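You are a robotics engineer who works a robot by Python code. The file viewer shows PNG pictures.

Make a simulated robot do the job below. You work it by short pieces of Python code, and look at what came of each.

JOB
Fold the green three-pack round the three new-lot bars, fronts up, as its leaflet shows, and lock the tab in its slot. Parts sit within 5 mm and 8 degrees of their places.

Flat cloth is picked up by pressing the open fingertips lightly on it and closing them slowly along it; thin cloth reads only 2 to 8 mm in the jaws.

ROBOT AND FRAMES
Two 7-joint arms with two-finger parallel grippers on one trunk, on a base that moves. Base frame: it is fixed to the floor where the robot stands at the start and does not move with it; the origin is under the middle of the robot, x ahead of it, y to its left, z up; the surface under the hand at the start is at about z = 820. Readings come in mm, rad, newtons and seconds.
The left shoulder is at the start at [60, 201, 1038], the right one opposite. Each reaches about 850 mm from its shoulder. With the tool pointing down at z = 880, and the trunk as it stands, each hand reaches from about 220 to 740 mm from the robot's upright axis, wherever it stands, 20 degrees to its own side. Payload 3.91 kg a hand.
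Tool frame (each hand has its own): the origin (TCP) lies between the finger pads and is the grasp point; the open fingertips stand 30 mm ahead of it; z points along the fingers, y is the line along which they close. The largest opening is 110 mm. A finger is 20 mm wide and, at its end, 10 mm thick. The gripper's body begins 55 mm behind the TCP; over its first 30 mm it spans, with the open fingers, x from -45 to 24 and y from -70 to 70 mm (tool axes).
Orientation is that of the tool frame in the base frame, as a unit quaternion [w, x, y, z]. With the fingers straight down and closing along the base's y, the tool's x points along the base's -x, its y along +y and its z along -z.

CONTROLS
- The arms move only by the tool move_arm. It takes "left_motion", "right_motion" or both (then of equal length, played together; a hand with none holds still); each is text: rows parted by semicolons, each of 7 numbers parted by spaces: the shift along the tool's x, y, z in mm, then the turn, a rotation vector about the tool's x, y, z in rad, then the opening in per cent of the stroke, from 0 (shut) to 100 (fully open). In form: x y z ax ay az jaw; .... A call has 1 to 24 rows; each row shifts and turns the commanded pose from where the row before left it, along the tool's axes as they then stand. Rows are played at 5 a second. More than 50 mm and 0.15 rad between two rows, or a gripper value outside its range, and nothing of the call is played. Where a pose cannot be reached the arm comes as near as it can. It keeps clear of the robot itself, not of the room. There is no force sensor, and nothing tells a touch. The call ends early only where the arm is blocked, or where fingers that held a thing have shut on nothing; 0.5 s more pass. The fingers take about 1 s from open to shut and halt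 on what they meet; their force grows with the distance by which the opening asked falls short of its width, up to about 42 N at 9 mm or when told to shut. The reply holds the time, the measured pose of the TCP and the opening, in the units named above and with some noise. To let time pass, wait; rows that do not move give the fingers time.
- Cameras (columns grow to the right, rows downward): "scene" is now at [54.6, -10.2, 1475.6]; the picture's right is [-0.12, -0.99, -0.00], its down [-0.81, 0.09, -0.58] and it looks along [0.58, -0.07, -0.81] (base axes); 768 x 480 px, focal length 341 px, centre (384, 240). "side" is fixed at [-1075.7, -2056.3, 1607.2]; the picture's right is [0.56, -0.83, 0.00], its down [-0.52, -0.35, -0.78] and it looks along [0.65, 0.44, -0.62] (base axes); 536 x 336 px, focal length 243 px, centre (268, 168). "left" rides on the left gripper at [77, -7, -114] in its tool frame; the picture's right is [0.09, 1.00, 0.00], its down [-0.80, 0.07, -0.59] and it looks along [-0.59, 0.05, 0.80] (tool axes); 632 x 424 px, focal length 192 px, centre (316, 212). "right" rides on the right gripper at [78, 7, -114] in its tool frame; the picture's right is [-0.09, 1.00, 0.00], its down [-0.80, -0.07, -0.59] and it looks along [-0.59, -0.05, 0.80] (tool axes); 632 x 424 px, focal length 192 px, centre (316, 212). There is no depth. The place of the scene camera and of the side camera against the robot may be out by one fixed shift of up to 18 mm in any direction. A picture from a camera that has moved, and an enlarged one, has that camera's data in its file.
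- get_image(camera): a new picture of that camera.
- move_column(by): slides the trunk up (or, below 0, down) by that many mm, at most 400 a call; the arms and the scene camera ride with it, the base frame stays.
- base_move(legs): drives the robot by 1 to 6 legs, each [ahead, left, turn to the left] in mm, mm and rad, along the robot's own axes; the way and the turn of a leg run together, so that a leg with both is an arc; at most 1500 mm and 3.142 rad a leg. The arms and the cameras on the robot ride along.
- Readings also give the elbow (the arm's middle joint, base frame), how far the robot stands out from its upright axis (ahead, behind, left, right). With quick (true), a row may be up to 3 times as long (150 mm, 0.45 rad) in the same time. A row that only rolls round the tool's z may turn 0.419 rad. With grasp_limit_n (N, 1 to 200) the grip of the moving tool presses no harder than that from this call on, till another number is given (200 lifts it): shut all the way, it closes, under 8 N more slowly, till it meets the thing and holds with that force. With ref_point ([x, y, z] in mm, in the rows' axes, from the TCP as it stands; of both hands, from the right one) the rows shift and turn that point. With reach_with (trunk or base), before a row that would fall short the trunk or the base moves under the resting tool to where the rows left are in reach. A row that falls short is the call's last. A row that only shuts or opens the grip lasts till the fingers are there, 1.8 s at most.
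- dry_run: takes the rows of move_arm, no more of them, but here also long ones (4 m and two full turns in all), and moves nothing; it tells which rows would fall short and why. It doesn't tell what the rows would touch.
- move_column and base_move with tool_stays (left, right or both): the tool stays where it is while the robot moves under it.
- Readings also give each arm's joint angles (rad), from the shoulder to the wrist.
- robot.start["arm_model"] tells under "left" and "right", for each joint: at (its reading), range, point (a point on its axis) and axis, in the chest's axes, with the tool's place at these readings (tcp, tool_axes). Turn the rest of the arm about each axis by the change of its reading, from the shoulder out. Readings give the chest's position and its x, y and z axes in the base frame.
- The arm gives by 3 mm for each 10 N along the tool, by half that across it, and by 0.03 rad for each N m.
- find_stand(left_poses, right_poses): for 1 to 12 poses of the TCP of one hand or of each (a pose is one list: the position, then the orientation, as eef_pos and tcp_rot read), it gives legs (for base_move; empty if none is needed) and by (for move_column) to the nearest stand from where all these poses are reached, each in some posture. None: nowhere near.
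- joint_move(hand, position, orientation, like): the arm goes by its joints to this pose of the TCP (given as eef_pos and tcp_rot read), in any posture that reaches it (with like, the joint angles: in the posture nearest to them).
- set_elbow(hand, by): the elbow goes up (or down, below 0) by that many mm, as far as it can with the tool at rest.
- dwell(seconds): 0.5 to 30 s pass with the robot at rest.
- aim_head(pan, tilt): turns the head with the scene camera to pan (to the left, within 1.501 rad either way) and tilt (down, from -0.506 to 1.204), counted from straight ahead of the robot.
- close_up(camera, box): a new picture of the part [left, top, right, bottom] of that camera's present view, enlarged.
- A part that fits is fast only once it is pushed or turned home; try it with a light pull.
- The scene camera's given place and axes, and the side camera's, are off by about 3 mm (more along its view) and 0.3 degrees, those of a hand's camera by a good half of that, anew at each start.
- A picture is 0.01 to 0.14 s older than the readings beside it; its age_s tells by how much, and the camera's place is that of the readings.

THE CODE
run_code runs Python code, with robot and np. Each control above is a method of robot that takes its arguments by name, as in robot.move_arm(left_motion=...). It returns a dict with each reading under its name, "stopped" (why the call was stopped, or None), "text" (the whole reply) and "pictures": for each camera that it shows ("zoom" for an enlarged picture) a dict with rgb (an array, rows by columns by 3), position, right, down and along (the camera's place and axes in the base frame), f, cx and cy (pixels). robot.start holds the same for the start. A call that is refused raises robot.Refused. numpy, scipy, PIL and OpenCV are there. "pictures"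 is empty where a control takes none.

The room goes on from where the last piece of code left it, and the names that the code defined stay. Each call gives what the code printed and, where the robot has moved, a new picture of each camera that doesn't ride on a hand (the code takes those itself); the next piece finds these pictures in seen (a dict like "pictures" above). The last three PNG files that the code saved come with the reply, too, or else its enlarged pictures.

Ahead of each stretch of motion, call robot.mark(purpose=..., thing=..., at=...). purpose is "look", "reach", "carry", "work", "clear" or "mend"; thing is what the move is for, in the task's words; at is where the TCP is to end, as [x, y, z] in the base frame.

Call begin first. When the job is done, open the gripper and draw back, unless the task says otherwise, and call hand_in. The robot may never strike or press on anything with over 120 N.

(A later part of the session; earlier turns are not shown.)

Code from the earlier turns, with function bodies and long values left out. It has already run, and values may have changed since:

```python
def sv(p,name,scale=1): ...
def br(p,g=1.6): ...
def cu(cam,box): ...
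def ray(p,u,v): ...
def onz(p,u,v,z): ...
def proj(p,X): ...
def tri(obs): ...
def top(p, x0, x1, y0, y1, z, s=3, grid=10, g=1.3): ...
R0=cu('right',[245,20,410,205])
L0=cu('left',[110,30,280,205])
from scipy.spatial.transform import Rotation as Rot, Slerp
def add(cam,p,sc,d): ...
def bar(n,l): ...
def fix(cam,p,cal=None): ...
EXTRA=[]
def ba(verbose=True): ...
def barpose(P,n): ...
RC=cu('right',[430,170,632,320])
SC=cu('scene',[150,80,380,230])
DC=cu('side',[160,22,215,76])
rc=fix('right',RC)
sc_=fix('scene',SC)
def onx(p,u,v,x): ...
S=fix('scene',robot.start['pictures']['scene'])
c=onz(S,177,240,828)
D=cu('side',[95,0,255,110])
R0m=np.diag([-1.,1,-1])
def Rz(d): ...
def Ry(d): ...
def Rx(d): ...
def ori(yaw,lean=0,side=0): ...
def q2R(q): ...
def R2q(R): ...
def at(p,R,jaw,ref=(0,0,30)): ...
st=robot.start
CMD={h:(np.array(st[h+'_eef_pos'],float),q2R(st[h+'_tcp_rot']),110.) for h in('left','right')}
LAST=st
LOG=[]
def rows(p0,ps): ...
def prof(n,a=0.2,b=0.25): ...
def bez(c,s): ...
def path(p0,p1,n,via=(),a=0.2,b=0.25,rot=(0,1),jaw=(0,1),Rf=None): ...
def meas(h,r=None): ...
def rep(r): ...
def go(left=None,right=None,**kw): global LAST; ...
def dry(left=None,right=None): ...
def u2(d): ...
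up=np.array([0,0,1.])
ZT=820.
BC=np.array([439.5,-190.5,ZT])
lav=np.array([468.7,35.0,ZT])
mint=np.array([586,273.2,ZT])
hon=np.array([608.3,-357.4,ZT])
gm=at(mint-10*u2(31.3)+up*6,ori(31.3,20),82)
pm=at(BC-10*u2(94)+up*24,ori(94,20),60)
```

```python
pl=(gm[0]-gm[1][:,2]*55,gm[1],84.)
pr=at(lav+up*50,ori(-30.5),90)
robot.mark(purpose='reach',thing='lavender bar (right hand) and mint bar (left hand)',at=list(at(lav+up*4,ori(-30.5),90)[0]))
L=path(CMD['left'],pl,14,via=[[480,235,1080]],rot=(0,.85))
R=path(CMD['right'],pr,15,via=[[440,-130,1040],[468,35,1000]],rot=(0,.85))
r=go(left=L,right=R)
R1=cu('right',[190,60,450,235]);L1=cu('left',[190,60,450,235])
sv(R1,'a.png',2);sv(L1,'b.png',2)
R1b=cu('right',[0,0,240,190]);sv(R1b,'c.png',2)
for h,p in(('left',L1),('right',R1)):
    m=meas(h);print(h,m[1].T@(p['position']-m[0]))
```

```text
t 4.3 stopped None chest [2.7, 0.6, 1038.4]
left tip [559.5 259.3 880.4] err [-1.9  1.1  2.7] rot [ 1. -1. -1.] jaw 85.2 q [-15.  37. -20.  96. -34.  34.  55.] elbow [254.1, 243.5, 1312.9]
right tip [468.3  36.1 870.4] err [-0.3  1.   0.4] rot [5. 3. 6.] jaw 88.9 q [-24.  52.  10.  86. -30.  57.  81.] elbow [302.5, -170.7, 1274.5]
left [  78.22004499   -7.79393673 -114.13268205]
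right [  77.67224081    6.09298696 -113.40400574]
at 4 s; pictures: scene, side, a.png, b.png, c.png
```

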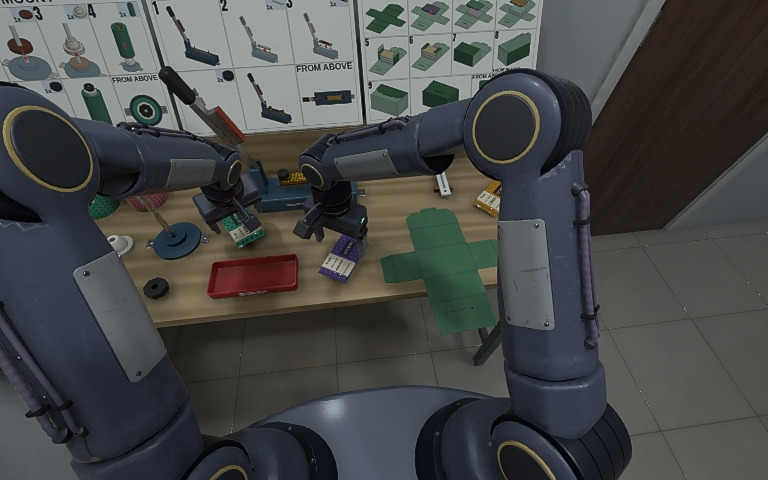

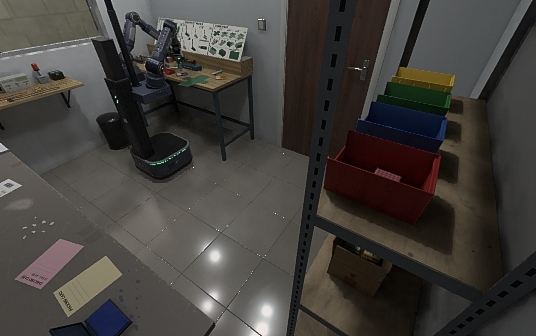

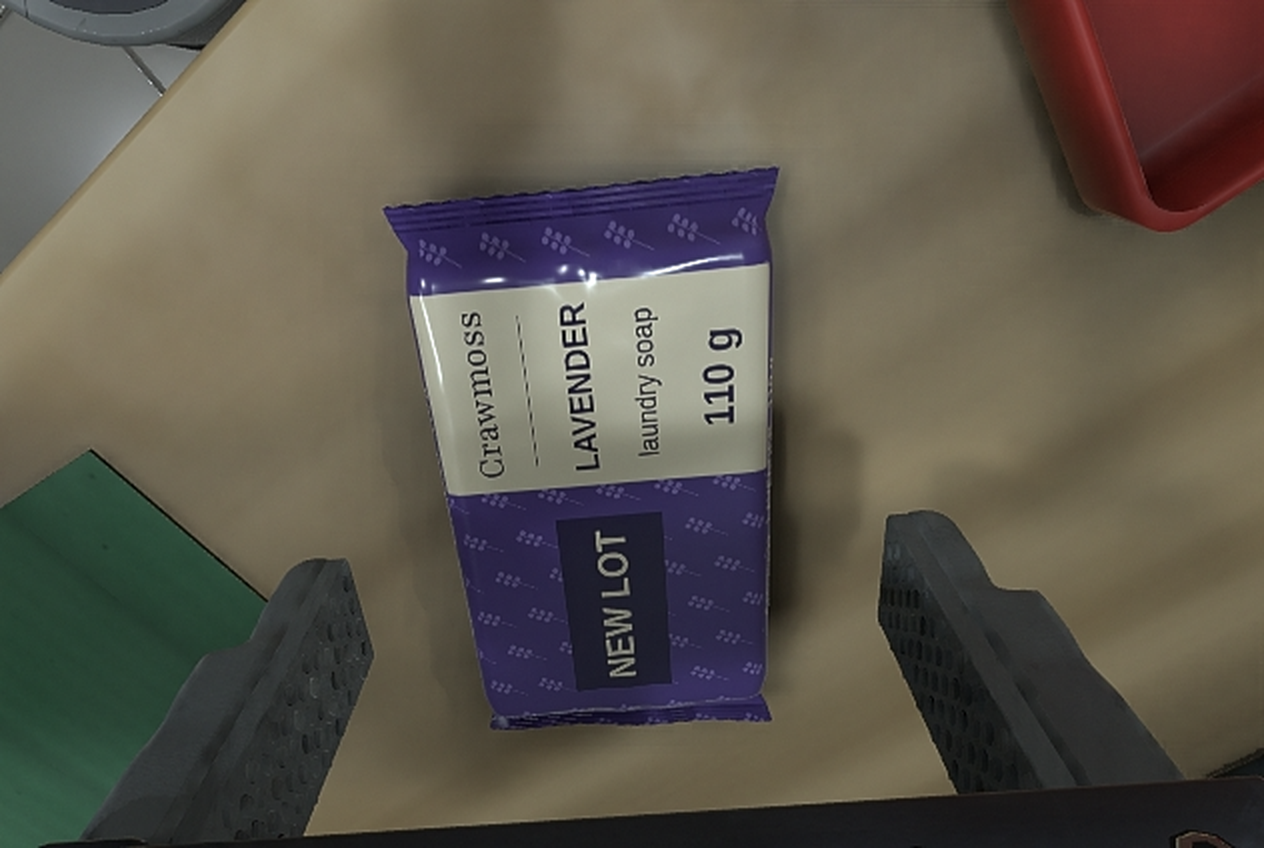

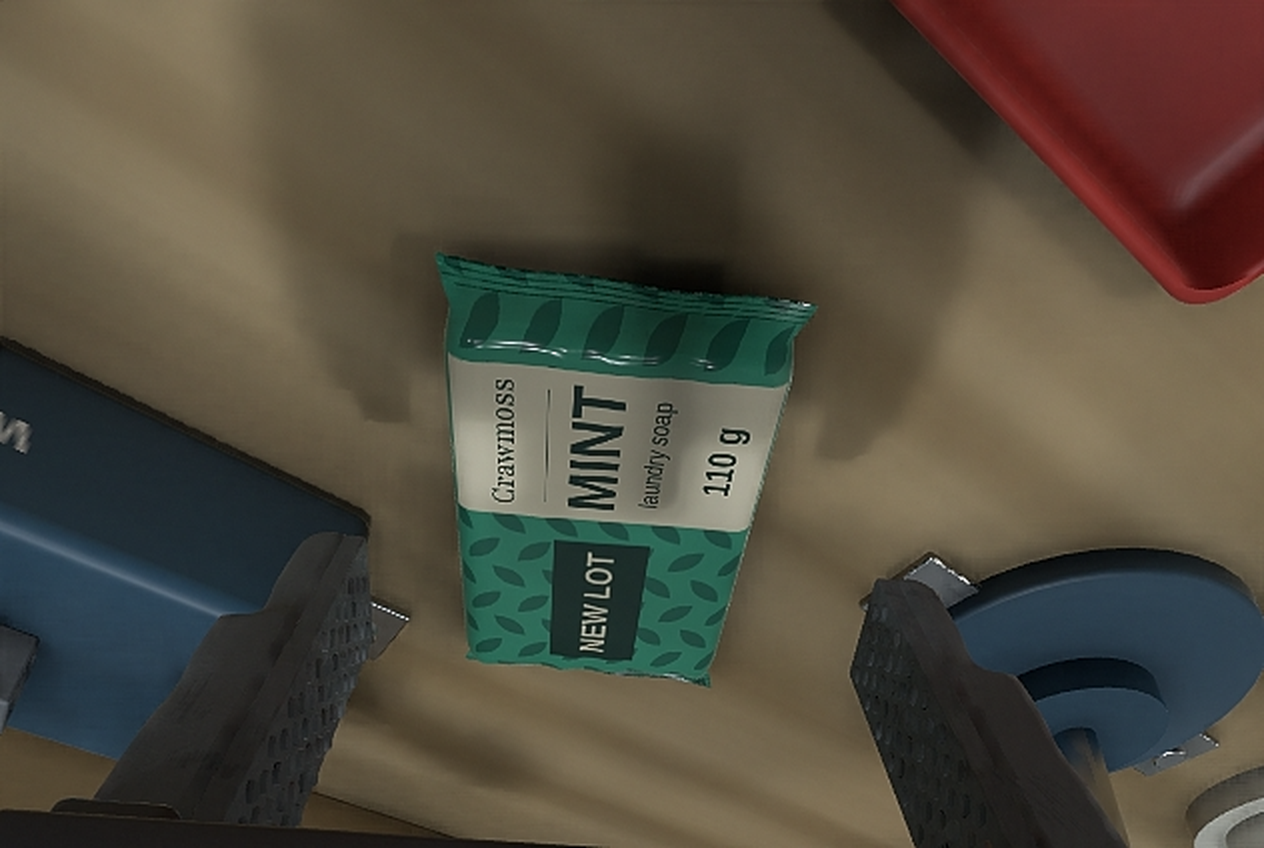

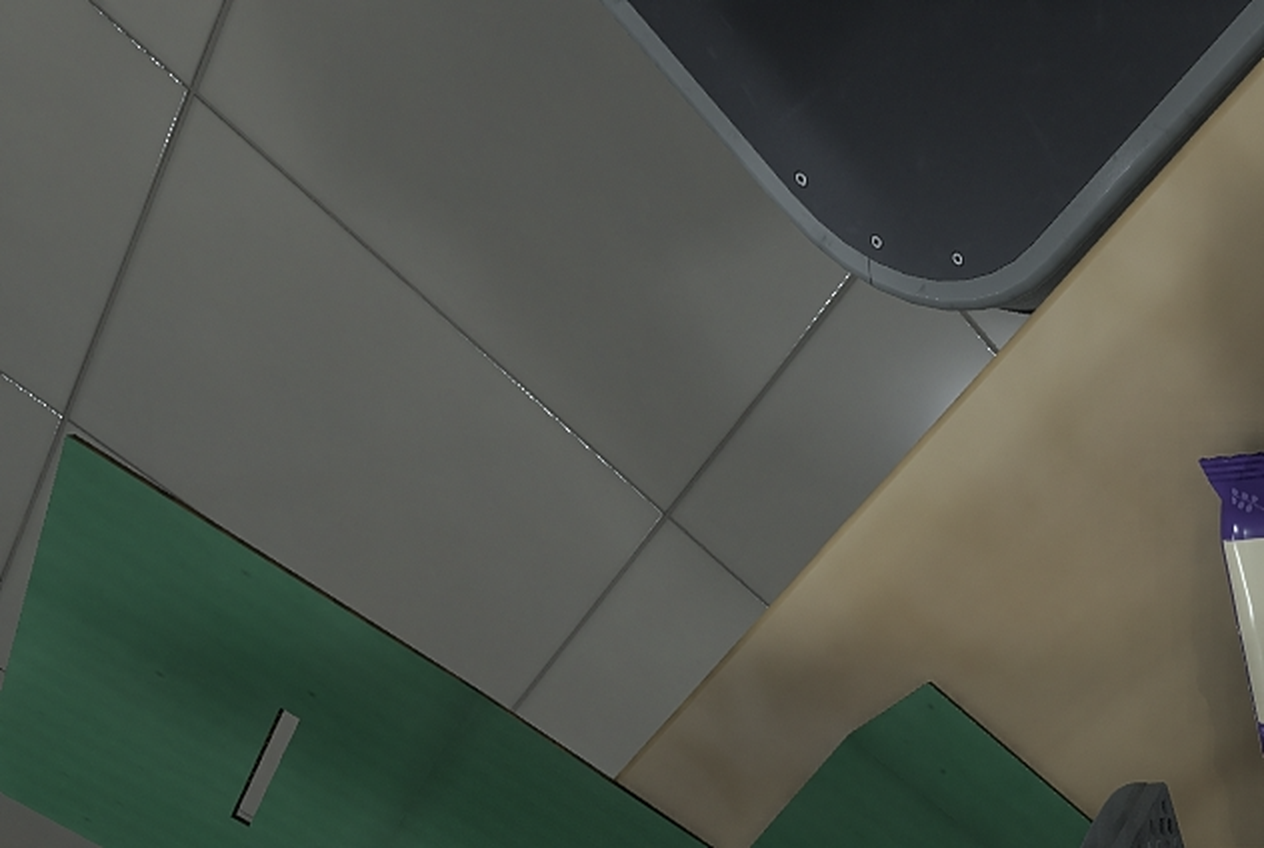

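```python
add('right',R1,2,bar('lav',[(384,208),(779,167),(772,721),(490,730),(556,519),(663,512),(671,684),(576,690)]))
add('right',R1,2,{'flapL_F':(89,450)})
add('right',R1b,2,{'flapL_F':(928,683),'lid_L':(66,437),'slotL':(288,713),'slotR':(240,821)})
add('left',L1,2,bar('min',[(436,253),(818,304),(711,687),(466,658),(554,540),(650,547),(635,661),(550,655)]))
P,zt=ba()
for k in P:
    if k[:3] not in('lav','min','hon'): print(k,P[k].round(1))
for n in('lav','min','hon'): print(n,barpose(P,n))
HE={'left':[], 'right':[]}
def camM(p): 
    M=np.stack([p['right'],p['down'],p['along']],1);U,_,V=np.linalg.svd(M);return U@V
def he_add(h,p,r):
    m=meas(h,r);HE[h].append((camM(p).T@(m[0]-p['position']),camM(p).T@m[1]))
he_add('left',L0,st);he_add('right',R0,st);he_add('left',L1,LAST);he_add('right',R1,LAST)
def tool(h,p):
    t=np.mean([x[0] for x in HE[h]],0);Rm=Rot.from_matrix([x[1] for x in HE[h]]).mean().as_matrix()
    return p['position']+camM(p)@t,camM(p)@Rm
def intool(h,p,u,v,z=30):
    c,Rm=tool(h,p);o,d=ray(fix(h,p),u,v);o=Rm.T@(o-c);d=Rm.T@d;return o+d*(z-o[2])/d[2]
for uv in[(346,559),(374,656),(887,515),(878,619)]: print('R',intool('right',R1,uv[0]/2,uv[1]/2).round(1))
for uv in[(366,539),(372,637),(876,580),(850,675)]: print('L',intool('left',L1,uv[0]/2,uv[1]/2).round(1))
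for h in HE: print([ (x[0].round(1),Rot.from_matrix(x[1]).as_rotvec().round(4)) for x in HE[h]])
```

```text
rms 0.56 zt 820.28 +- 1.4
[[-0.18 -0.51  0.49  2.27  1.17  1.1 ]
 [ 1.31  1.6   0.77 -0.42 -1.25 -2.43]
 [-1.94  9.83  2.51  0.94 -1.9  -2.39]]
[[0.93 1.06 1.16 1.74 1.53 1.74]
 [0.81 1.16 1.07 1.81 1.14 1.59]
 [1.53 2.04 1.41 2.37 1.9  1.65]]
baseBL [ 471.6 -125.1  820.3]
baseBR [ 480.  -248.8  820.3]
baseFL [ 399.  -130.8  820.3]
baseFR [ 408.2 -254.8  820.3]
flapL_B [460.2 -44.6 820.3]
flapL_F [398.4 -48.9 820.3]
flapR_B [ 480.8 -331.   820.3]
flapR_F [ 418.8 -335.1  820.3]
lid_L [ 271.2 -144.6  820.5]
lid_R [ 279.5 -259.1  820.8]
slotL [ 317.  -176.4  820.7]
slotR [ 320.3 -220.9  820.3]
topL0 [ 565.4 -119.2  820.3]
topL1 [ 583.5 -134.5  820.3]
topR0 [ 574.7 -241.8  820.3]
topR1 [ 590.  -224.7  820.3]
lav (array([468.71361543,  35.35344301, 826.88173923]), np.float64(-30.50153203399155), np.float64(115.02063526530448), np.float64(69.5375350915334), np.float64(834.73483226382))
min (array([585.09947222, 272.97578993, 826.85494545]), np.float64(31.44812956943012), np.float64(115.1142630525156), np.float64(69.7762720439651), np.float64(834.7979444266343))
hon (array([ 608.25633139, -355.9463749 ,  826.5161744 ]), np.float64(-46.660815598777745), np.float64(115.91161134691187), np.float64(69.39498409331514), np.float64(833.987774313556))
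R [ 10.5 -43.2  30. ]
R [ -8.6 -43.   30. ]
R [10.4 46.4 30. ]
R [-8.9 46.5 30. ]
L [ 10. -42.  30.]
L [ -8.6 -42.2  30. ]
L [10.1 43.6 30. ]
L [-9.  43.8 30. ]
[(array([  0.2,  -4.5, 138. ]), array([ 0.5152,  0.4714, -1.4273])), (array([  0.6,  -4.6, 138.5]), array([ 0.515 ,  0.469 , -1.4267]))]
[(array([  0. ,  -5.1, 136.1]), array([ 0.4831,  0.5231, -1.5984])), (array([  0.8,  -4.7, 137.5]), array([ 0.4823,  0.5254, -1.5999]))]
at 4 s; pictures: none, as the robot has not moved
```

```python
TIPS=[('right',R1,2,[(346,559),(374,656),(887,515),(878,619)],88.9),('left',L1,2,[(366,539),(372,637),(876,580),(850,675)],85.2)]
def tipres(cal,zt,P):
    out=[]
    for (h,p,sc,uvs,op),(c,Rm) in zip(TIPS,TIPT):
        q=fix(h,p,cal);X=[]
        for u,v in uvs:
            o,d=ray(q,u/sc,v/sc);o=Rm.T@(o-c);d=Rm.T@d;X.append(o+d*(30-o[2])/d[2])
        X=np.array(X)
        out+=[X[:,0].mean()/0.6,X[:,1].mean()/0.5,((X[2,1]+X[3,1]-X[0,1]-X[1,1])/2-op)/0.7,(X[2,0]+X[3,0]-X[0,0]-X[1,0])/2/0.25]
    return np.array(out)
TIPT=[tool(t[0],t[1]) for t in TIPS]
EXTRA[:]=[tipres]
P,zt=ba()
for n in('lav','min','hon'): print(n,barpose(P,n))
def off(h,p):  # true minus commanded
    c,Rm=tool(h,p);return c-CMD[h][0],Rot.from_matrix(Rm@CMD[h][1].T).as_rotvec()
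print(off('left',L1),off('right',R1))
print(tool('left',L0)[0]-st['left_eef_pos'],tool('right',R0)[0]-st['right_eef_pos'])
lav=barpose(P,'lav')[0];mint=barpose(P,'min')[0];ZT=zt-1.5;lav[2]=mint[2]=ZT
oL=off('left',L1)[0];oR=off('right',R1)[0]
gm=at(mint-10*u2(31.4)+up*6-oL*0.7,ori(31.4,20),84)
gl=at(lav+up*3.5-oR*0.7,ori(-30.7),90)
robot.mark(purpose='reach',thing='lavender bar (right hand) and mint bar (left hand)',at=list(gl[0]))
L=path(CMD['left'],gm,5,a=.2,b=.6);R=path(CMD['right'],gl,5,a=.2,b=.6)
L.append((gm[0],gm[1],0));R.append((gl[0],gl[1],0))
r=go(left=L,right=R,grasp_limit_n=20)
R2=cu('right',[190,60,450,235]);L2=cu('left',[190,60,450,235]);he_add('left',L2,r);he_add('right',R2,r)
sv(R2,'a.png',2);sv(L2,'b.png',2)
print(off('left',L2),off('right',R2))
```

```text
rms 0.57 zt 820.54 +- 0.8
[[-0.93 -0.48  0.76  2.03  0.93  0.45]
 [ 0.39  2.32  1.2  -0.42 -0.87 -2.92]
 [-1.    8.97  2.53  0.58 -2.13 -3.  ]]
[[0.51 0.55 0.79 1.57 1.45 1.3 ]
 [0.53 0.52 0.71 1.66 1.11 1.21]
 [1.46 1.79 1.09 2.34 1.86 1.34]]
lav (array([469.08675829,  34.35673623, 827.16257664]), np.float64(-30.466322425692397), np.float64(114.96042257190246), np.float64(69.47706080037788), np.float64(834.9933240181516))
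min (array([585.54866248, 272.36833182, 826.76220901]), np.float64(31.478768409933345), np.float64(115.11366451783596), np.float64(69.7977751725374), np.float64(834.7188045395627))
hon (array([ 608.65434228, -356.59099064,  827.03499039]), np.float64(-46.641228844175785), np.float64(115.67697138125446), np.float64(69.33632134895372), np.float64(834.5245518846316))
(array([-1.95834415,  0.8257419 ,  2.90683717]), array([ 0.00073349, -0.00059013, -0.00033229])) (array([-0.97445862,  1.01167408,  0.83281407]), array([0.00411564, 0.00280262, 0.00535951]))
[ 0.10629004  0.21005863 -0.23135461] [ 0.59088454  0.32709621 -0.43153479]
t 7.5 stopped None chest [3.0, 0.7, 1038.3]
left tip [578.5 267.9 824. ] err [0.2 1.4 1. ] rot [-0.  0.  1.] jaw 68.6 q [-11.  45. -20.  93. -34.  28.  56.] elbow [295.8, 236.0, 1276.9]
right tip [470.1  37.2 822.2] err [0.4 3.6 0.2] rot [-1.  2.  6.] jaw 68.5 q [-24.  56.   8.  87. -31.  51.  83.] elbow [316.6, -156.6, 1254.4]
(array([-1.721593  ,  1.45521638,  1.93426597]), array([-0.00034753,  0.0005315 , -0.00105663])) (array([0.58504282, 3.34656665, 0.30108156]), array([-0.00166112,  0.00281548,  0.0051279 ]))
at 8 s; pictures: scene, side, a.png, b.png
```

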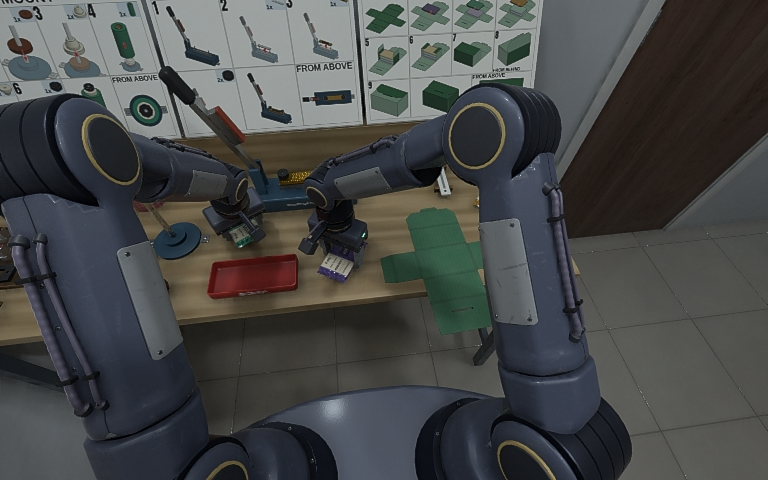

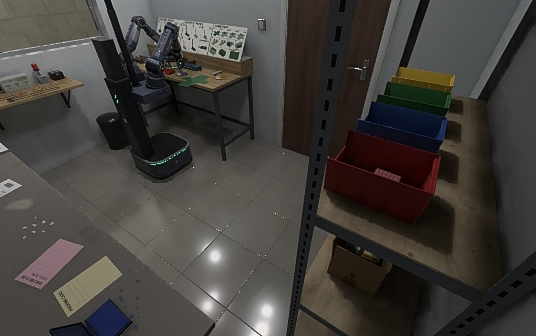

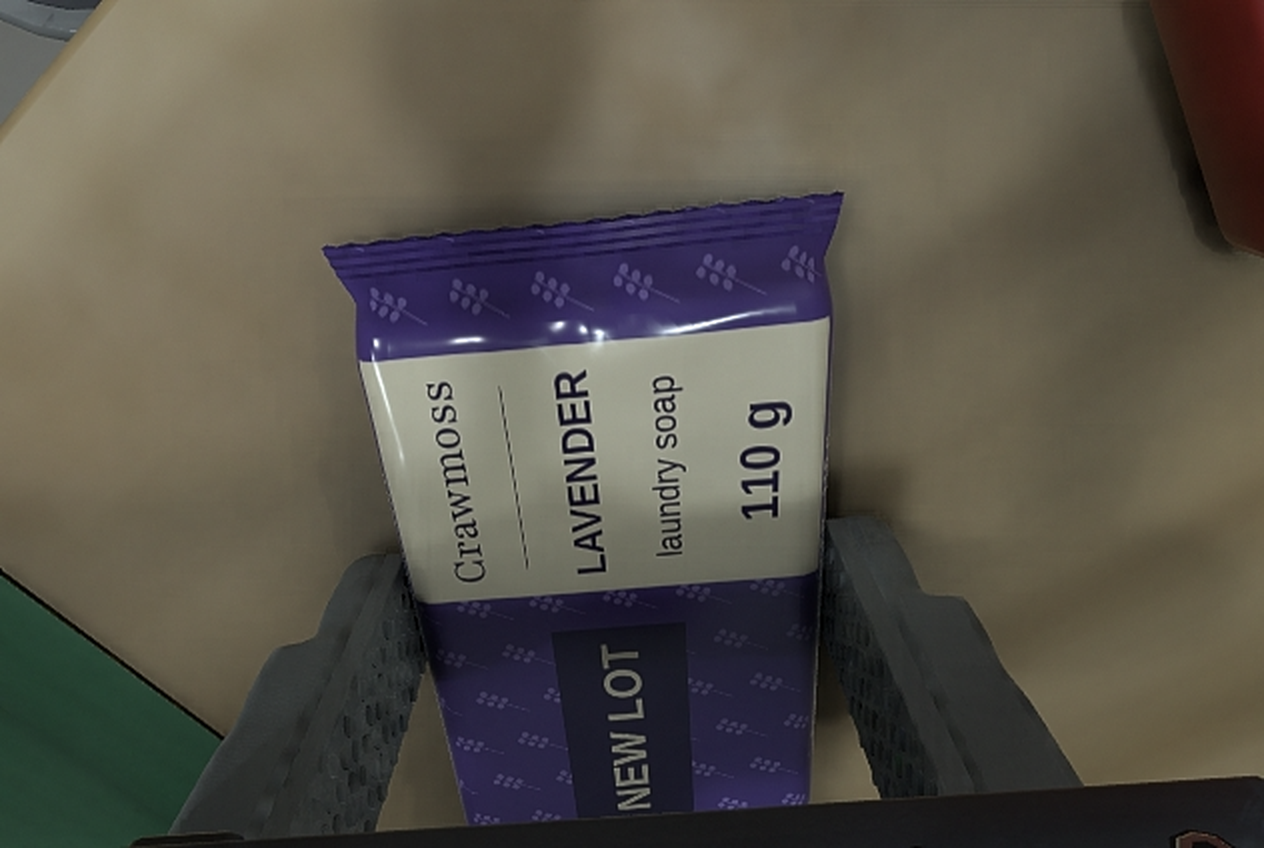

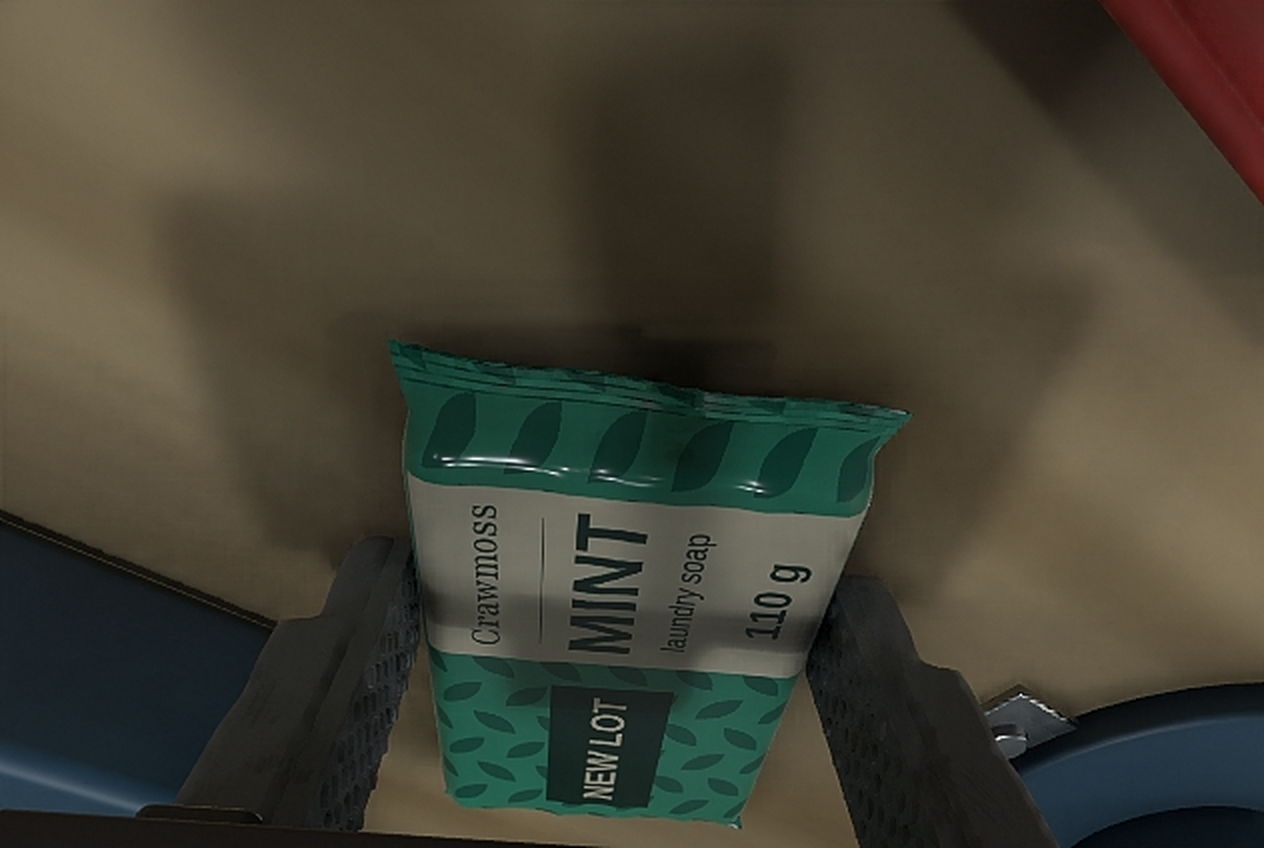

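```python
def bar_in_tool(h,p,n,obs,sc=2):
    q=fix(h,p);d=np.array([onz(q,u/sc,v/sc,P[n+str(i)][2])-P[n+str(i)] for i,(u,v) in obs.items()])
    print('shift',d.round(1).tolist())
    c=barpose(P,n)[0]+d.mean(0);c[2]=ZT
    t,Rm=tool(h,p);return Rm.T@(c-t)
refLav=bar_in_tool('right',R2,'lav',{0:(321,247),1:(844,192),4:(551,632),5:(686,622)})
refMin=bar_in_tool('left',L2,'min',{0:(388,339),1:(912,412),4:(551,686),5:(675,694)})
print(refLav,refMin)
BC=np.mean([P[k] for k in('baseBL','baseBR','baseFL','baseFR')],0);BC[2]=ZT
d=(P['flapL_B']+P['flapL_F']-P['flapR_B']-P['flapR_F']);BY=np.degrees(np.arctan2(d[1],d[0]))-90;print(BC,BY)
tgt=at(BC+up*16,ori(90+BY),0,refLav)
robot.mark(purpose='carry',thing='lavender bar',at=list(tgt[0]-up*14.5))
c=CMD['right'][0]
r=go(right=path(CMD['right'],tgt,21,via=[c+up*90,tgt[0]+up*70],a=.12,b=.15,rot=(.05,.97)))
R3=cu('right',[130,20,500,268]);he_add('right',R3,r);sv(R3,'a.png',2);print(off('right',R3))
```

```text
shift [[2.2, 2.9, 0.0], [2.3, 2.5, 0.0], [1.7, 2.9, 0.0], [1.9, 3.0, 0.0]]
shift [[-1.3, 1.2, 0.0], [-1.0, 0.6, 0.0], [-1.0, 1.0, 0.0], [-1.3, 1.2, 0.0]]
[-0.63832019  0.66729252 33.21537094] [-6.81242056  0.52827072 38.7443351 ]
[ 440.23889968 -190.7911874   819.03704668] 4.131981174688633
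t 12.2 stopped None chest [2.7, -0.4, 1037.3]
left tip [576.8 267.  825.6] err [-1.5  0.5  2.6] rot [-0.  0.  1.] jaw 68.6 q [-11.  45. -20.  93. -34.  28.  55.] elbow [296.4, 240.8, 1278.2]
right tip [ 441.  -188.7  838.2] err [ 0.1  2.6 -0.1] rot [4. 4. 3.] jaw 68.4 q [ 20.  38.  31. 108. -51.  53. -51.] elbow [257.0, -359.1, 1261.3]
(array([ 0.07866926,  0.2148353 , -0.41302894]), array([0.00356064, 0.00255869, 0.00328044]))
at 12 s; pictures: scene, side, a.png
```

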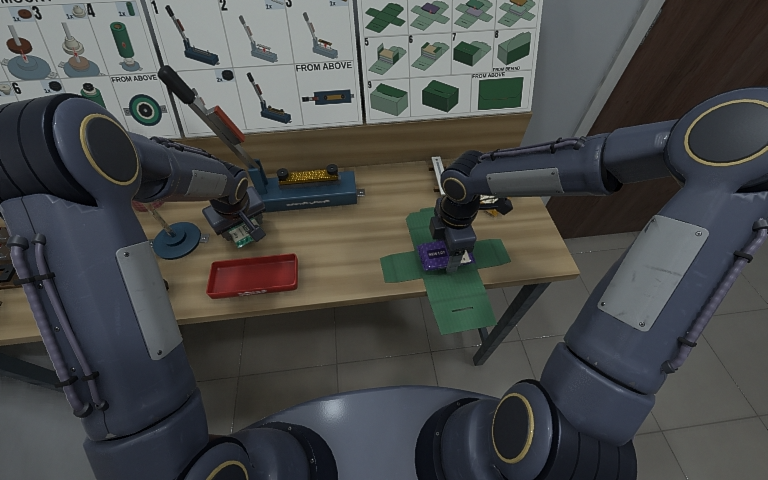

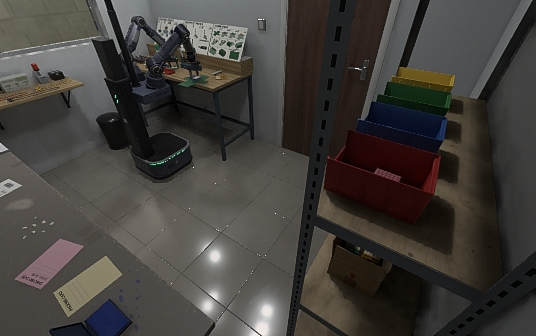

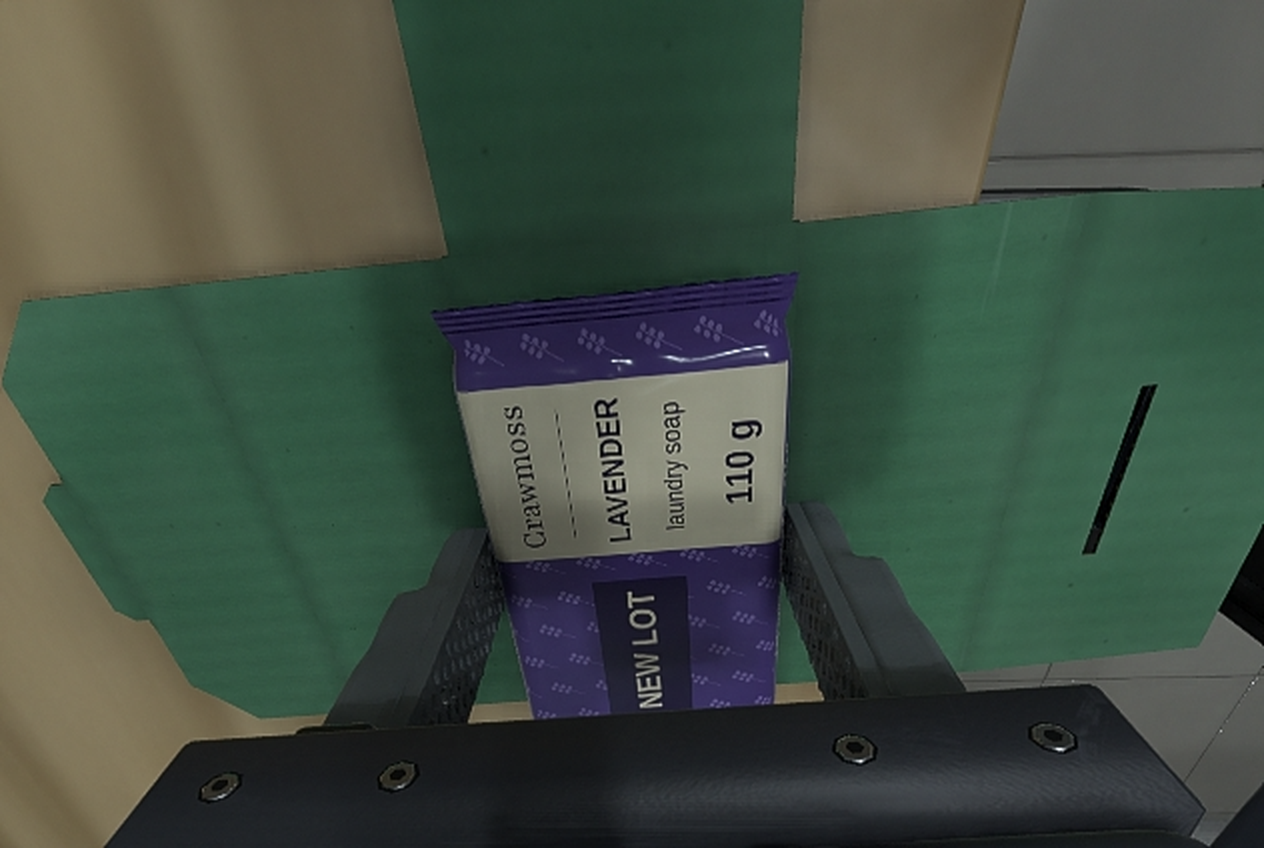

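```python
add('right',R3,2,{'baseBR':(447,256),'baseFR':(794,221),'topR0':(22,301),'topR1':(2,386),'topL1':(194,686),'topL0':(260,718),'slotR':(1150,385),'slotL':(1089,554),'lid_L':(1199,647)})
TIPT=[tool(t[0],t[1]) for t in TIPS]
P,zt=ba();ZT=zt-1.5
BC=np.mean([P[k] for k in('baseBL','baseBR','baseFL','baseFR')],0);BC[2]=ZT
d=(P['flapL_B']+P['flapL_F']-P['flapR_B']-P['flapR_F']);BY=np.degrees(np.arctan2(d[1],d[0]))-90;print(BC,BY)
def B(x,y,z): return BC+Rz(BY)@np.array([x,y,z],float)
def iB(X): return (np.asarray(X)-BC)@Rz(BY)
for k in P:
    if k[:3] not in('lav','min','hon'): print(k,iB(P[k]).round(1))
def inB(p):
    q=dict(p);q['position']=iB(p['position'])
    for k in('right','down','along'): q[k]=np.array(p[k])@Rz(BY)
    return q
q=inB(fix('right',R3))
print(onz(q,447/2,256/2,1.5),onz(q,794/2,221/2,1.5))
t,Rm=tool('right',R3);print('bar at',iB(t+Rm@refLav))
Ra=cu('right',[120,90,270,240]);Rb=cu('right',[360,60,530,230])
sv(top(inB(fix('right',Ra)),30,165,-70,70,1.5,s=7,grid=5,g=1.5),'a.png')
sv(top(inB(fix('right',Rb)),-170,-30,-70,70,1.5,s=7,grid=5,g=1.5),'b.png')
```

```text
rms 0.64 zt 820.07 +- 0.77
[[-1.48 -0.53  0.69  2.35  0.36  0.47]
 [-0.44  3.22  1.22  0.49 -0.93 -2.7 ]
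 [-0.03  8.2   1.9  -0.42 -2.04 -2.81]]
[[0.5  0.58 0.73 1.47 1.39 1.2 ]
 [0.34 0.49 0.62 1.4  0.96 1.06]
 [1.43 1.77 0.96 2.24 1.8  1.22]]
[ 440.39740361 -192.03484148  818.56728513] 4.11962773659873
baseBL [36.4 62.5  1.5]
baseBR [ 36.3 -62.1   1.5]
baseFL [-36.4  61.9   1.5]
baseFR [-36.2 -62.3   1.5]
flapL_B [ 30.8 143.7   1.5]
flapL_F [-31.2 143.7   1.5]
flapR_B [  30.9 -143.9    1.5]
flapR_F [ -31.3 -143.6    1.5]
lid_L [-165.1   57.3    1.7]
lid_R [-165.   -57.7    1.9]
slotL [-121.7   22.     1.7]
slotR [-121.5  -22.6    1.4]
topL0 [131.   61.3   1.4]
topL1 [146.4  45.5   1.5]
topR0 [131.  -61.7   1.5]
topR1 [147.1 -45.3   1.5]
[ 36.01781557 -62.59040924   1.5       ] [-36.38720645 -62.62243117   1.5       ]
bar at [-0.05341235  1.58219822 16.06096655]
at 12 s; pictures: a.png, b.png
```

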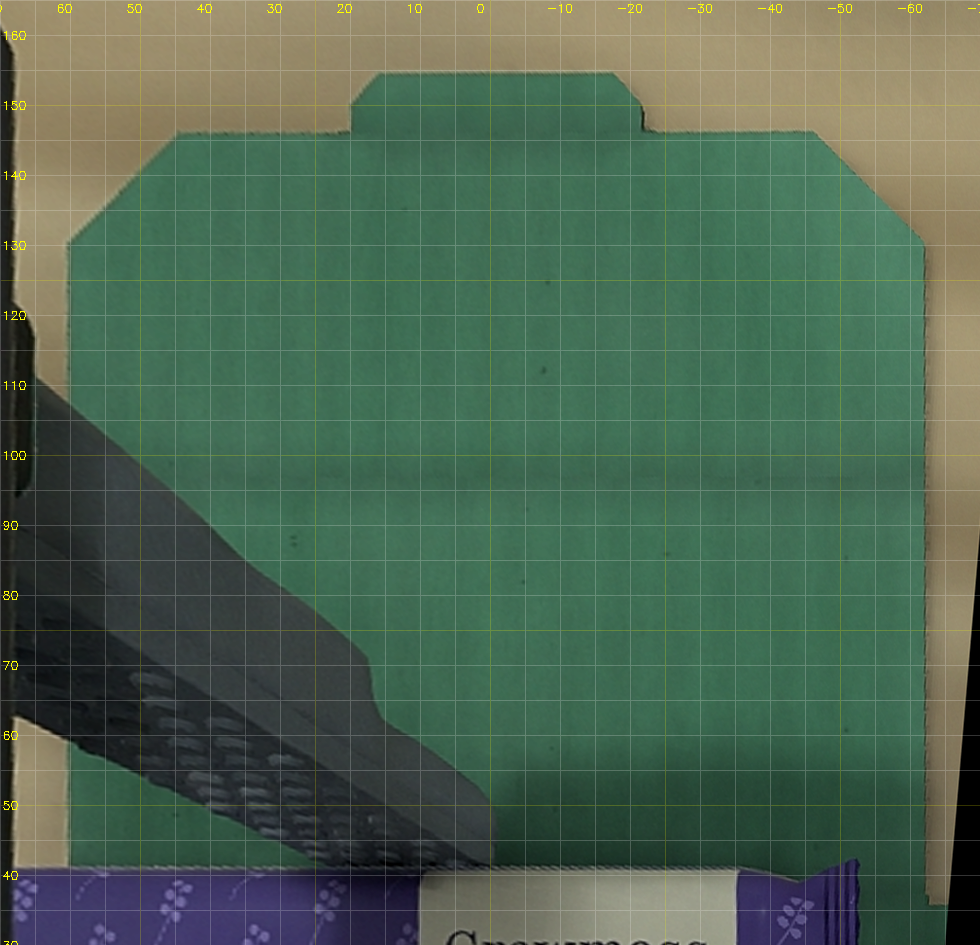

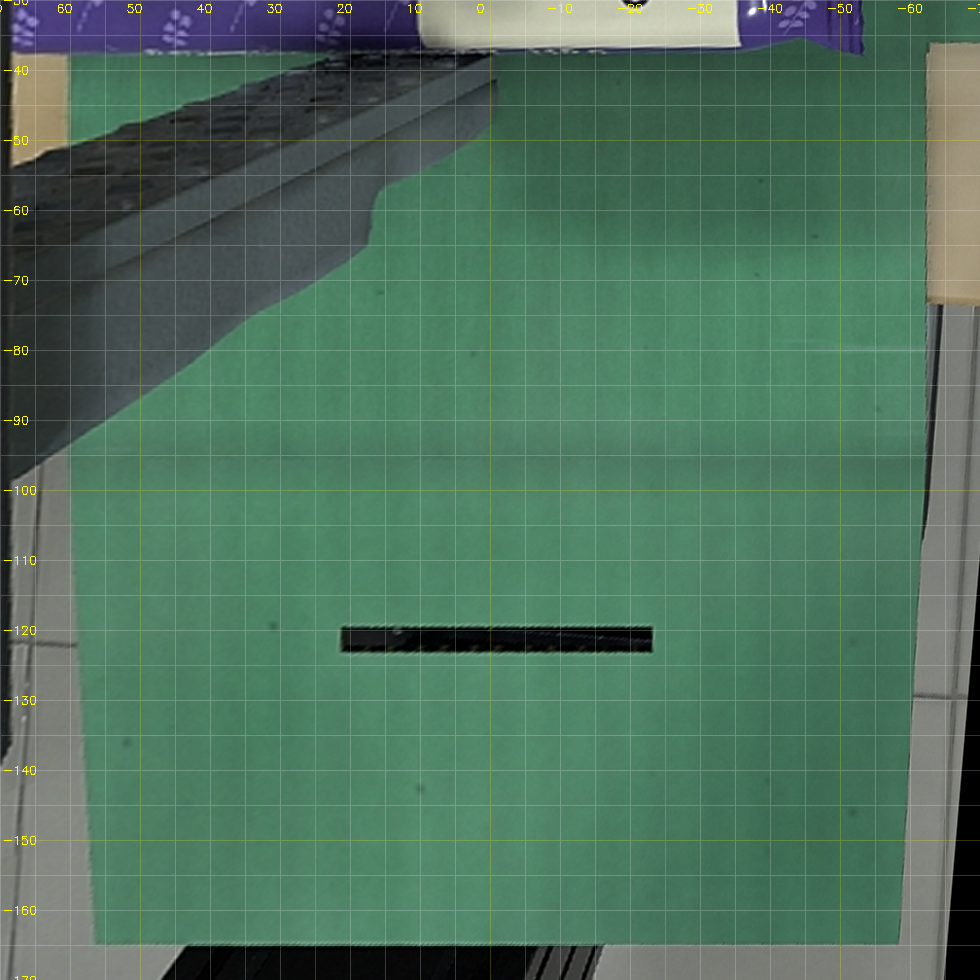

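```python
a=onz(q,431/2,312/2,16+P['lav0'][2]-ZT);b=onz(q,798/2,272/2,16+P['lav1'][2]-ZT);print(a,b)
dy=(a[1]+b[1])/2+57.5-(-0.6);dx=(a[0]+b[0])/2+0.2;print(dx,dy)
c=CMD['right'];tgt=(c[0]+Rz(BY)@np.array([-dx*0.5,-np.clip(dy,1,3),-14.8]),c[1],0)
R=path(c,tgt,3,a=.2,b=.7)+[tgt]
r=go(right=R+[(tgt[0],tgt[1],84)])
R4=cu('right',[130,20,500,268]);he_add('right',R4,r);sv(R4,'a.png',2);print(off('right',R4))
sv(top(inB(fix('right',R4)),-60,60,-80,80,9.5,s=7,grid=5,g=1.5),'b.png')
```

```text
[ 35.20488493 -55.74455693  25.73186209] [-33.48784571 -56.04608975  22.24373296]
1.0585196097265281 2.204676660788343
t 13.6 stopped None chest [2.6, -0.4, 1037.4]
left tip [576.7 267.1 825.6] err [-1.6  0.6  2.6] rot [-0.  0.  1.] jaw 68.6 q [-11.  45. -20.  93. -34.  28.  55.] elbow [296.4, 240.8, 1278.2]
right tip [ 439.2 -193.2  823.8] err [-1.3  0.3  0.3] rot [3. 3. 0.] jaw 84.4 q [ 21.  40.  30. 109. -53.  51. -51.] elbow [263.9, -359.3, 1253.7]
(array([-0.57420476,  0.34255733,  0.99466569]), array([ 0.00407509, -0.00095537,  0.00315808]))
at 14 s; pictures: scene, side, a.png, b.png
```

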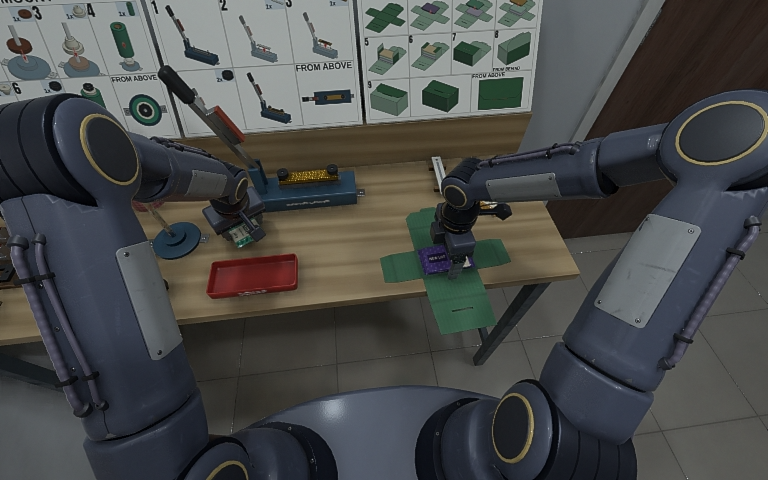

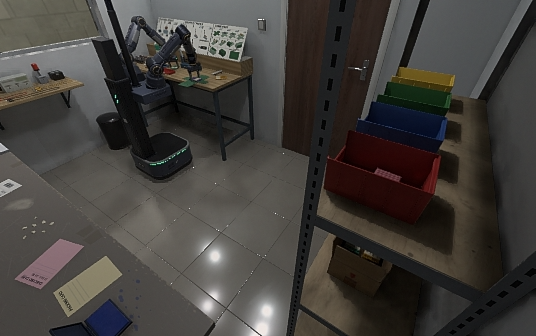

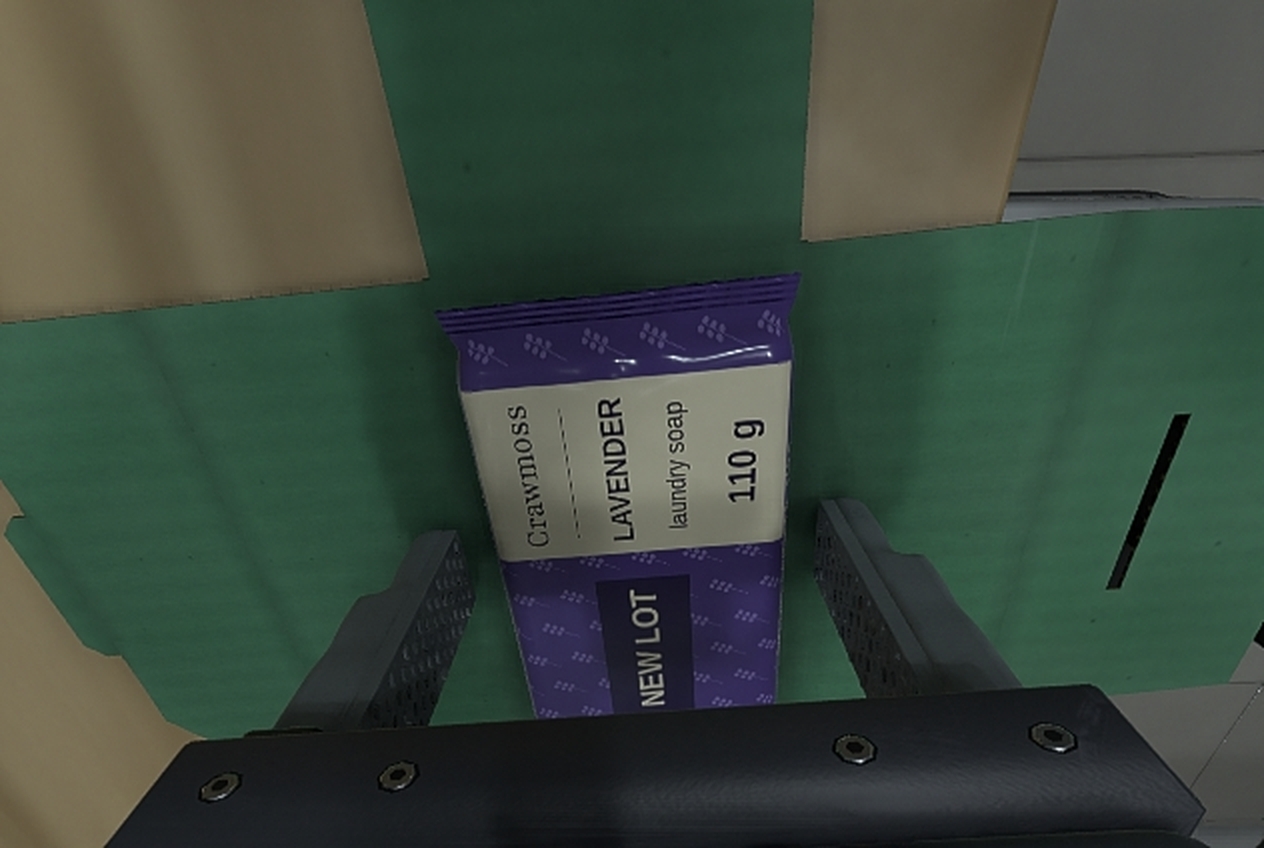

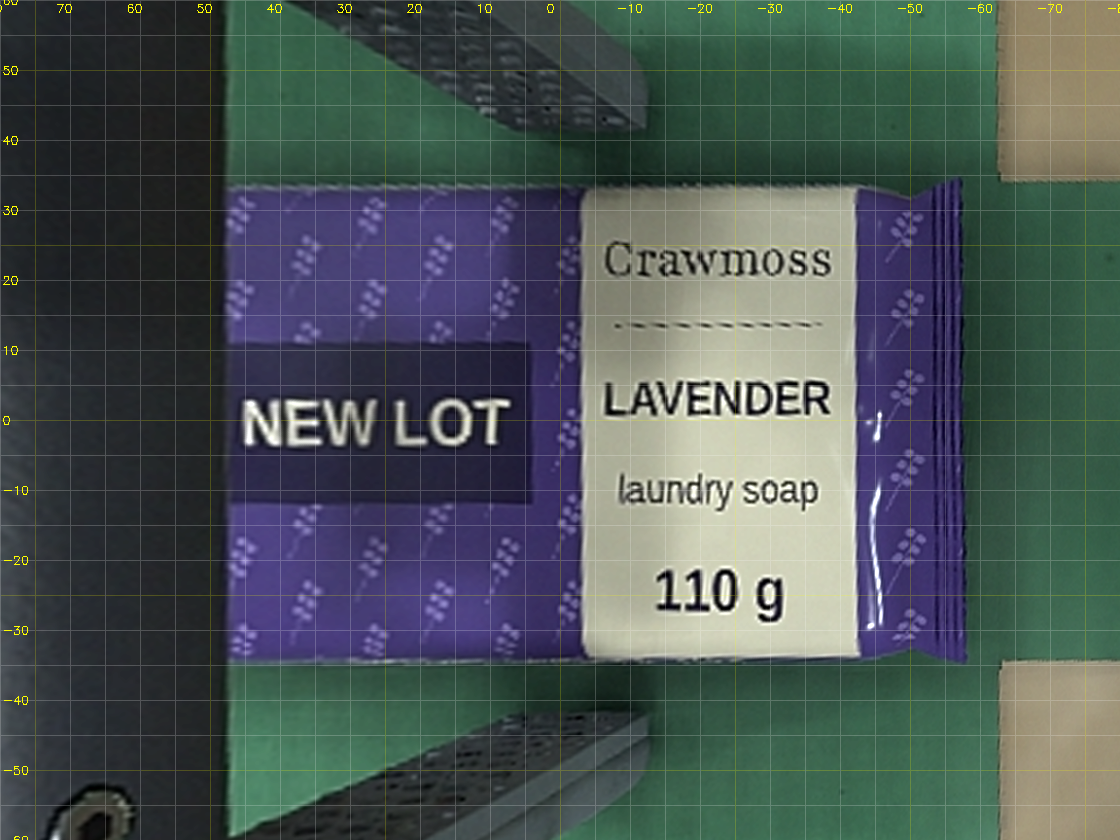

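```python
add('right',R4,2,{'baseBR':(429,277),'baseFR':(802,241),'topL1':(165,720),'slotR':(1183,414),'slotL':(1113,589),'lid_L':(1228,682)})
TIPS.append(('right',R4,2,[(457,531),(474,599),(818,501),(815,574)],84.4))
hon=barpose(P,'hon')[0];hon[2]=ZT
tgt=at(BC+up*(17.5+14)-np.array([-1.2,1,1.5]),ori(90+BY,20),0,refMin)
cl=CMD['left'];cr=CMD['right']
w=at(hon+np.array([-15,-25,145]),ori(10),90)
R=path(cr,w,14,via=[cr[0]+up*110],rot=(.15,1),jaw=(.3,1))
L=path(cl,tgt,19,via=[cl[0]-cl[1][:,2]*130,[470,20,960],tgt[0]+up*50],a=.2,b=.3,rot=(.12,.95))
dry(left=L,right=R)
robot.mark(purpose='carry',thing='mint bar',at=list(tgt[0]-up*14))
r=go(left=L,right=R)
L3=cu('left',[130,20,500,268]);he_add('left',L3,r);sv(L3,'a.png',2);print(off('left',L3))
R5=cu('right',[260,90,420,200]);he_add('right',R5,r);sv(R5,'b.png',2);print(off('right',R5))
```

```text
left [49.232  0.092]
right [38.218  0.159]
every row is in reach
Traceback (most recent call last):
  File "code21", line 11, in <module>
    r=go(left=L,right=R)
  File "code14", line 49, in go
    if not kw.get('quick'): assert mx[0]<=50 and mx[1]<=0.15,(h,mx)
                                   ^^^^^^^^^^^^^^^^^^^^^^^^^
AssertionError: ('right', [np.float64(38.21797869745286), np.float64(0.15859071234822647)])
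at 14 s; pictures: scene, side
```

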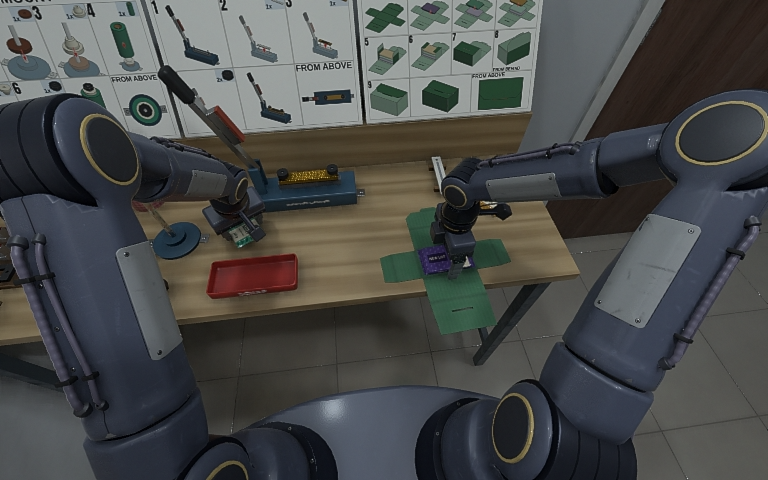

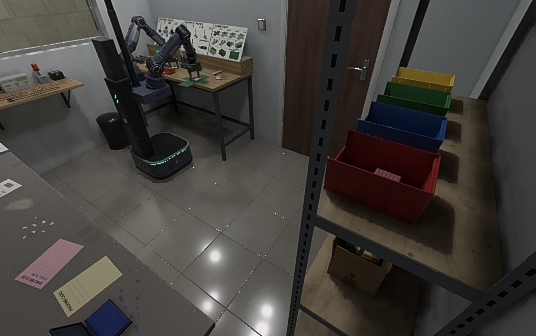

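```python
R=path(cr,w,16,via=[cr[0]+up*110],rot=(.15,1),jaw=(.3,1))
L=path(cl,tgt,20,via=[cl[0]-cl[1][:,2]*130,[470,20,960],tgt[0]+up*50],a=.2,b=.3,rot=(.12,.95))
r=go(left=L,right=R)
L3=cu('left',[130,20,500,268]);he_add('left',L3,r);sv(L3,'a.png',2);print(off('left',L3))
R5=cu('right',[260,90,420,200]);he_add('right',R5,r);sv(R5,'b.png',2);print(off('right',R5))
```

```text
t 18.7 stopped None chest [2.1, -1.3, 1037.3]
left tip [ 442.1 -201.8  857.6] err [-0.7  0.5  3.2] rot [ 2.  1. -6.] jaw 68.6 q [-57.  85. -21.  36.  -3.  91. 144.] elbow [244.0, -51.5, 1160.2]
right tip [ 592.2 -381.7  963.6] err [-1.5  1.   0. ] rot [6. 5. 6.] jaw 88.5 q [ 20.  44.  18.  52. -33.  83. -14.] elbow [279.6, -358.3, 1238.0]
(array([-2.88739402,  1.18208413,  3.4811581 ]), array([ 0.00265274,  0.00118591, -0.00386018]))
(array([-0.03787349,  0.90444962,  1.09963543]), array([0.00476143, 0.00272259, 0.00503335]))
at 19 s; pictures: scene, side, a.png, b.png
```

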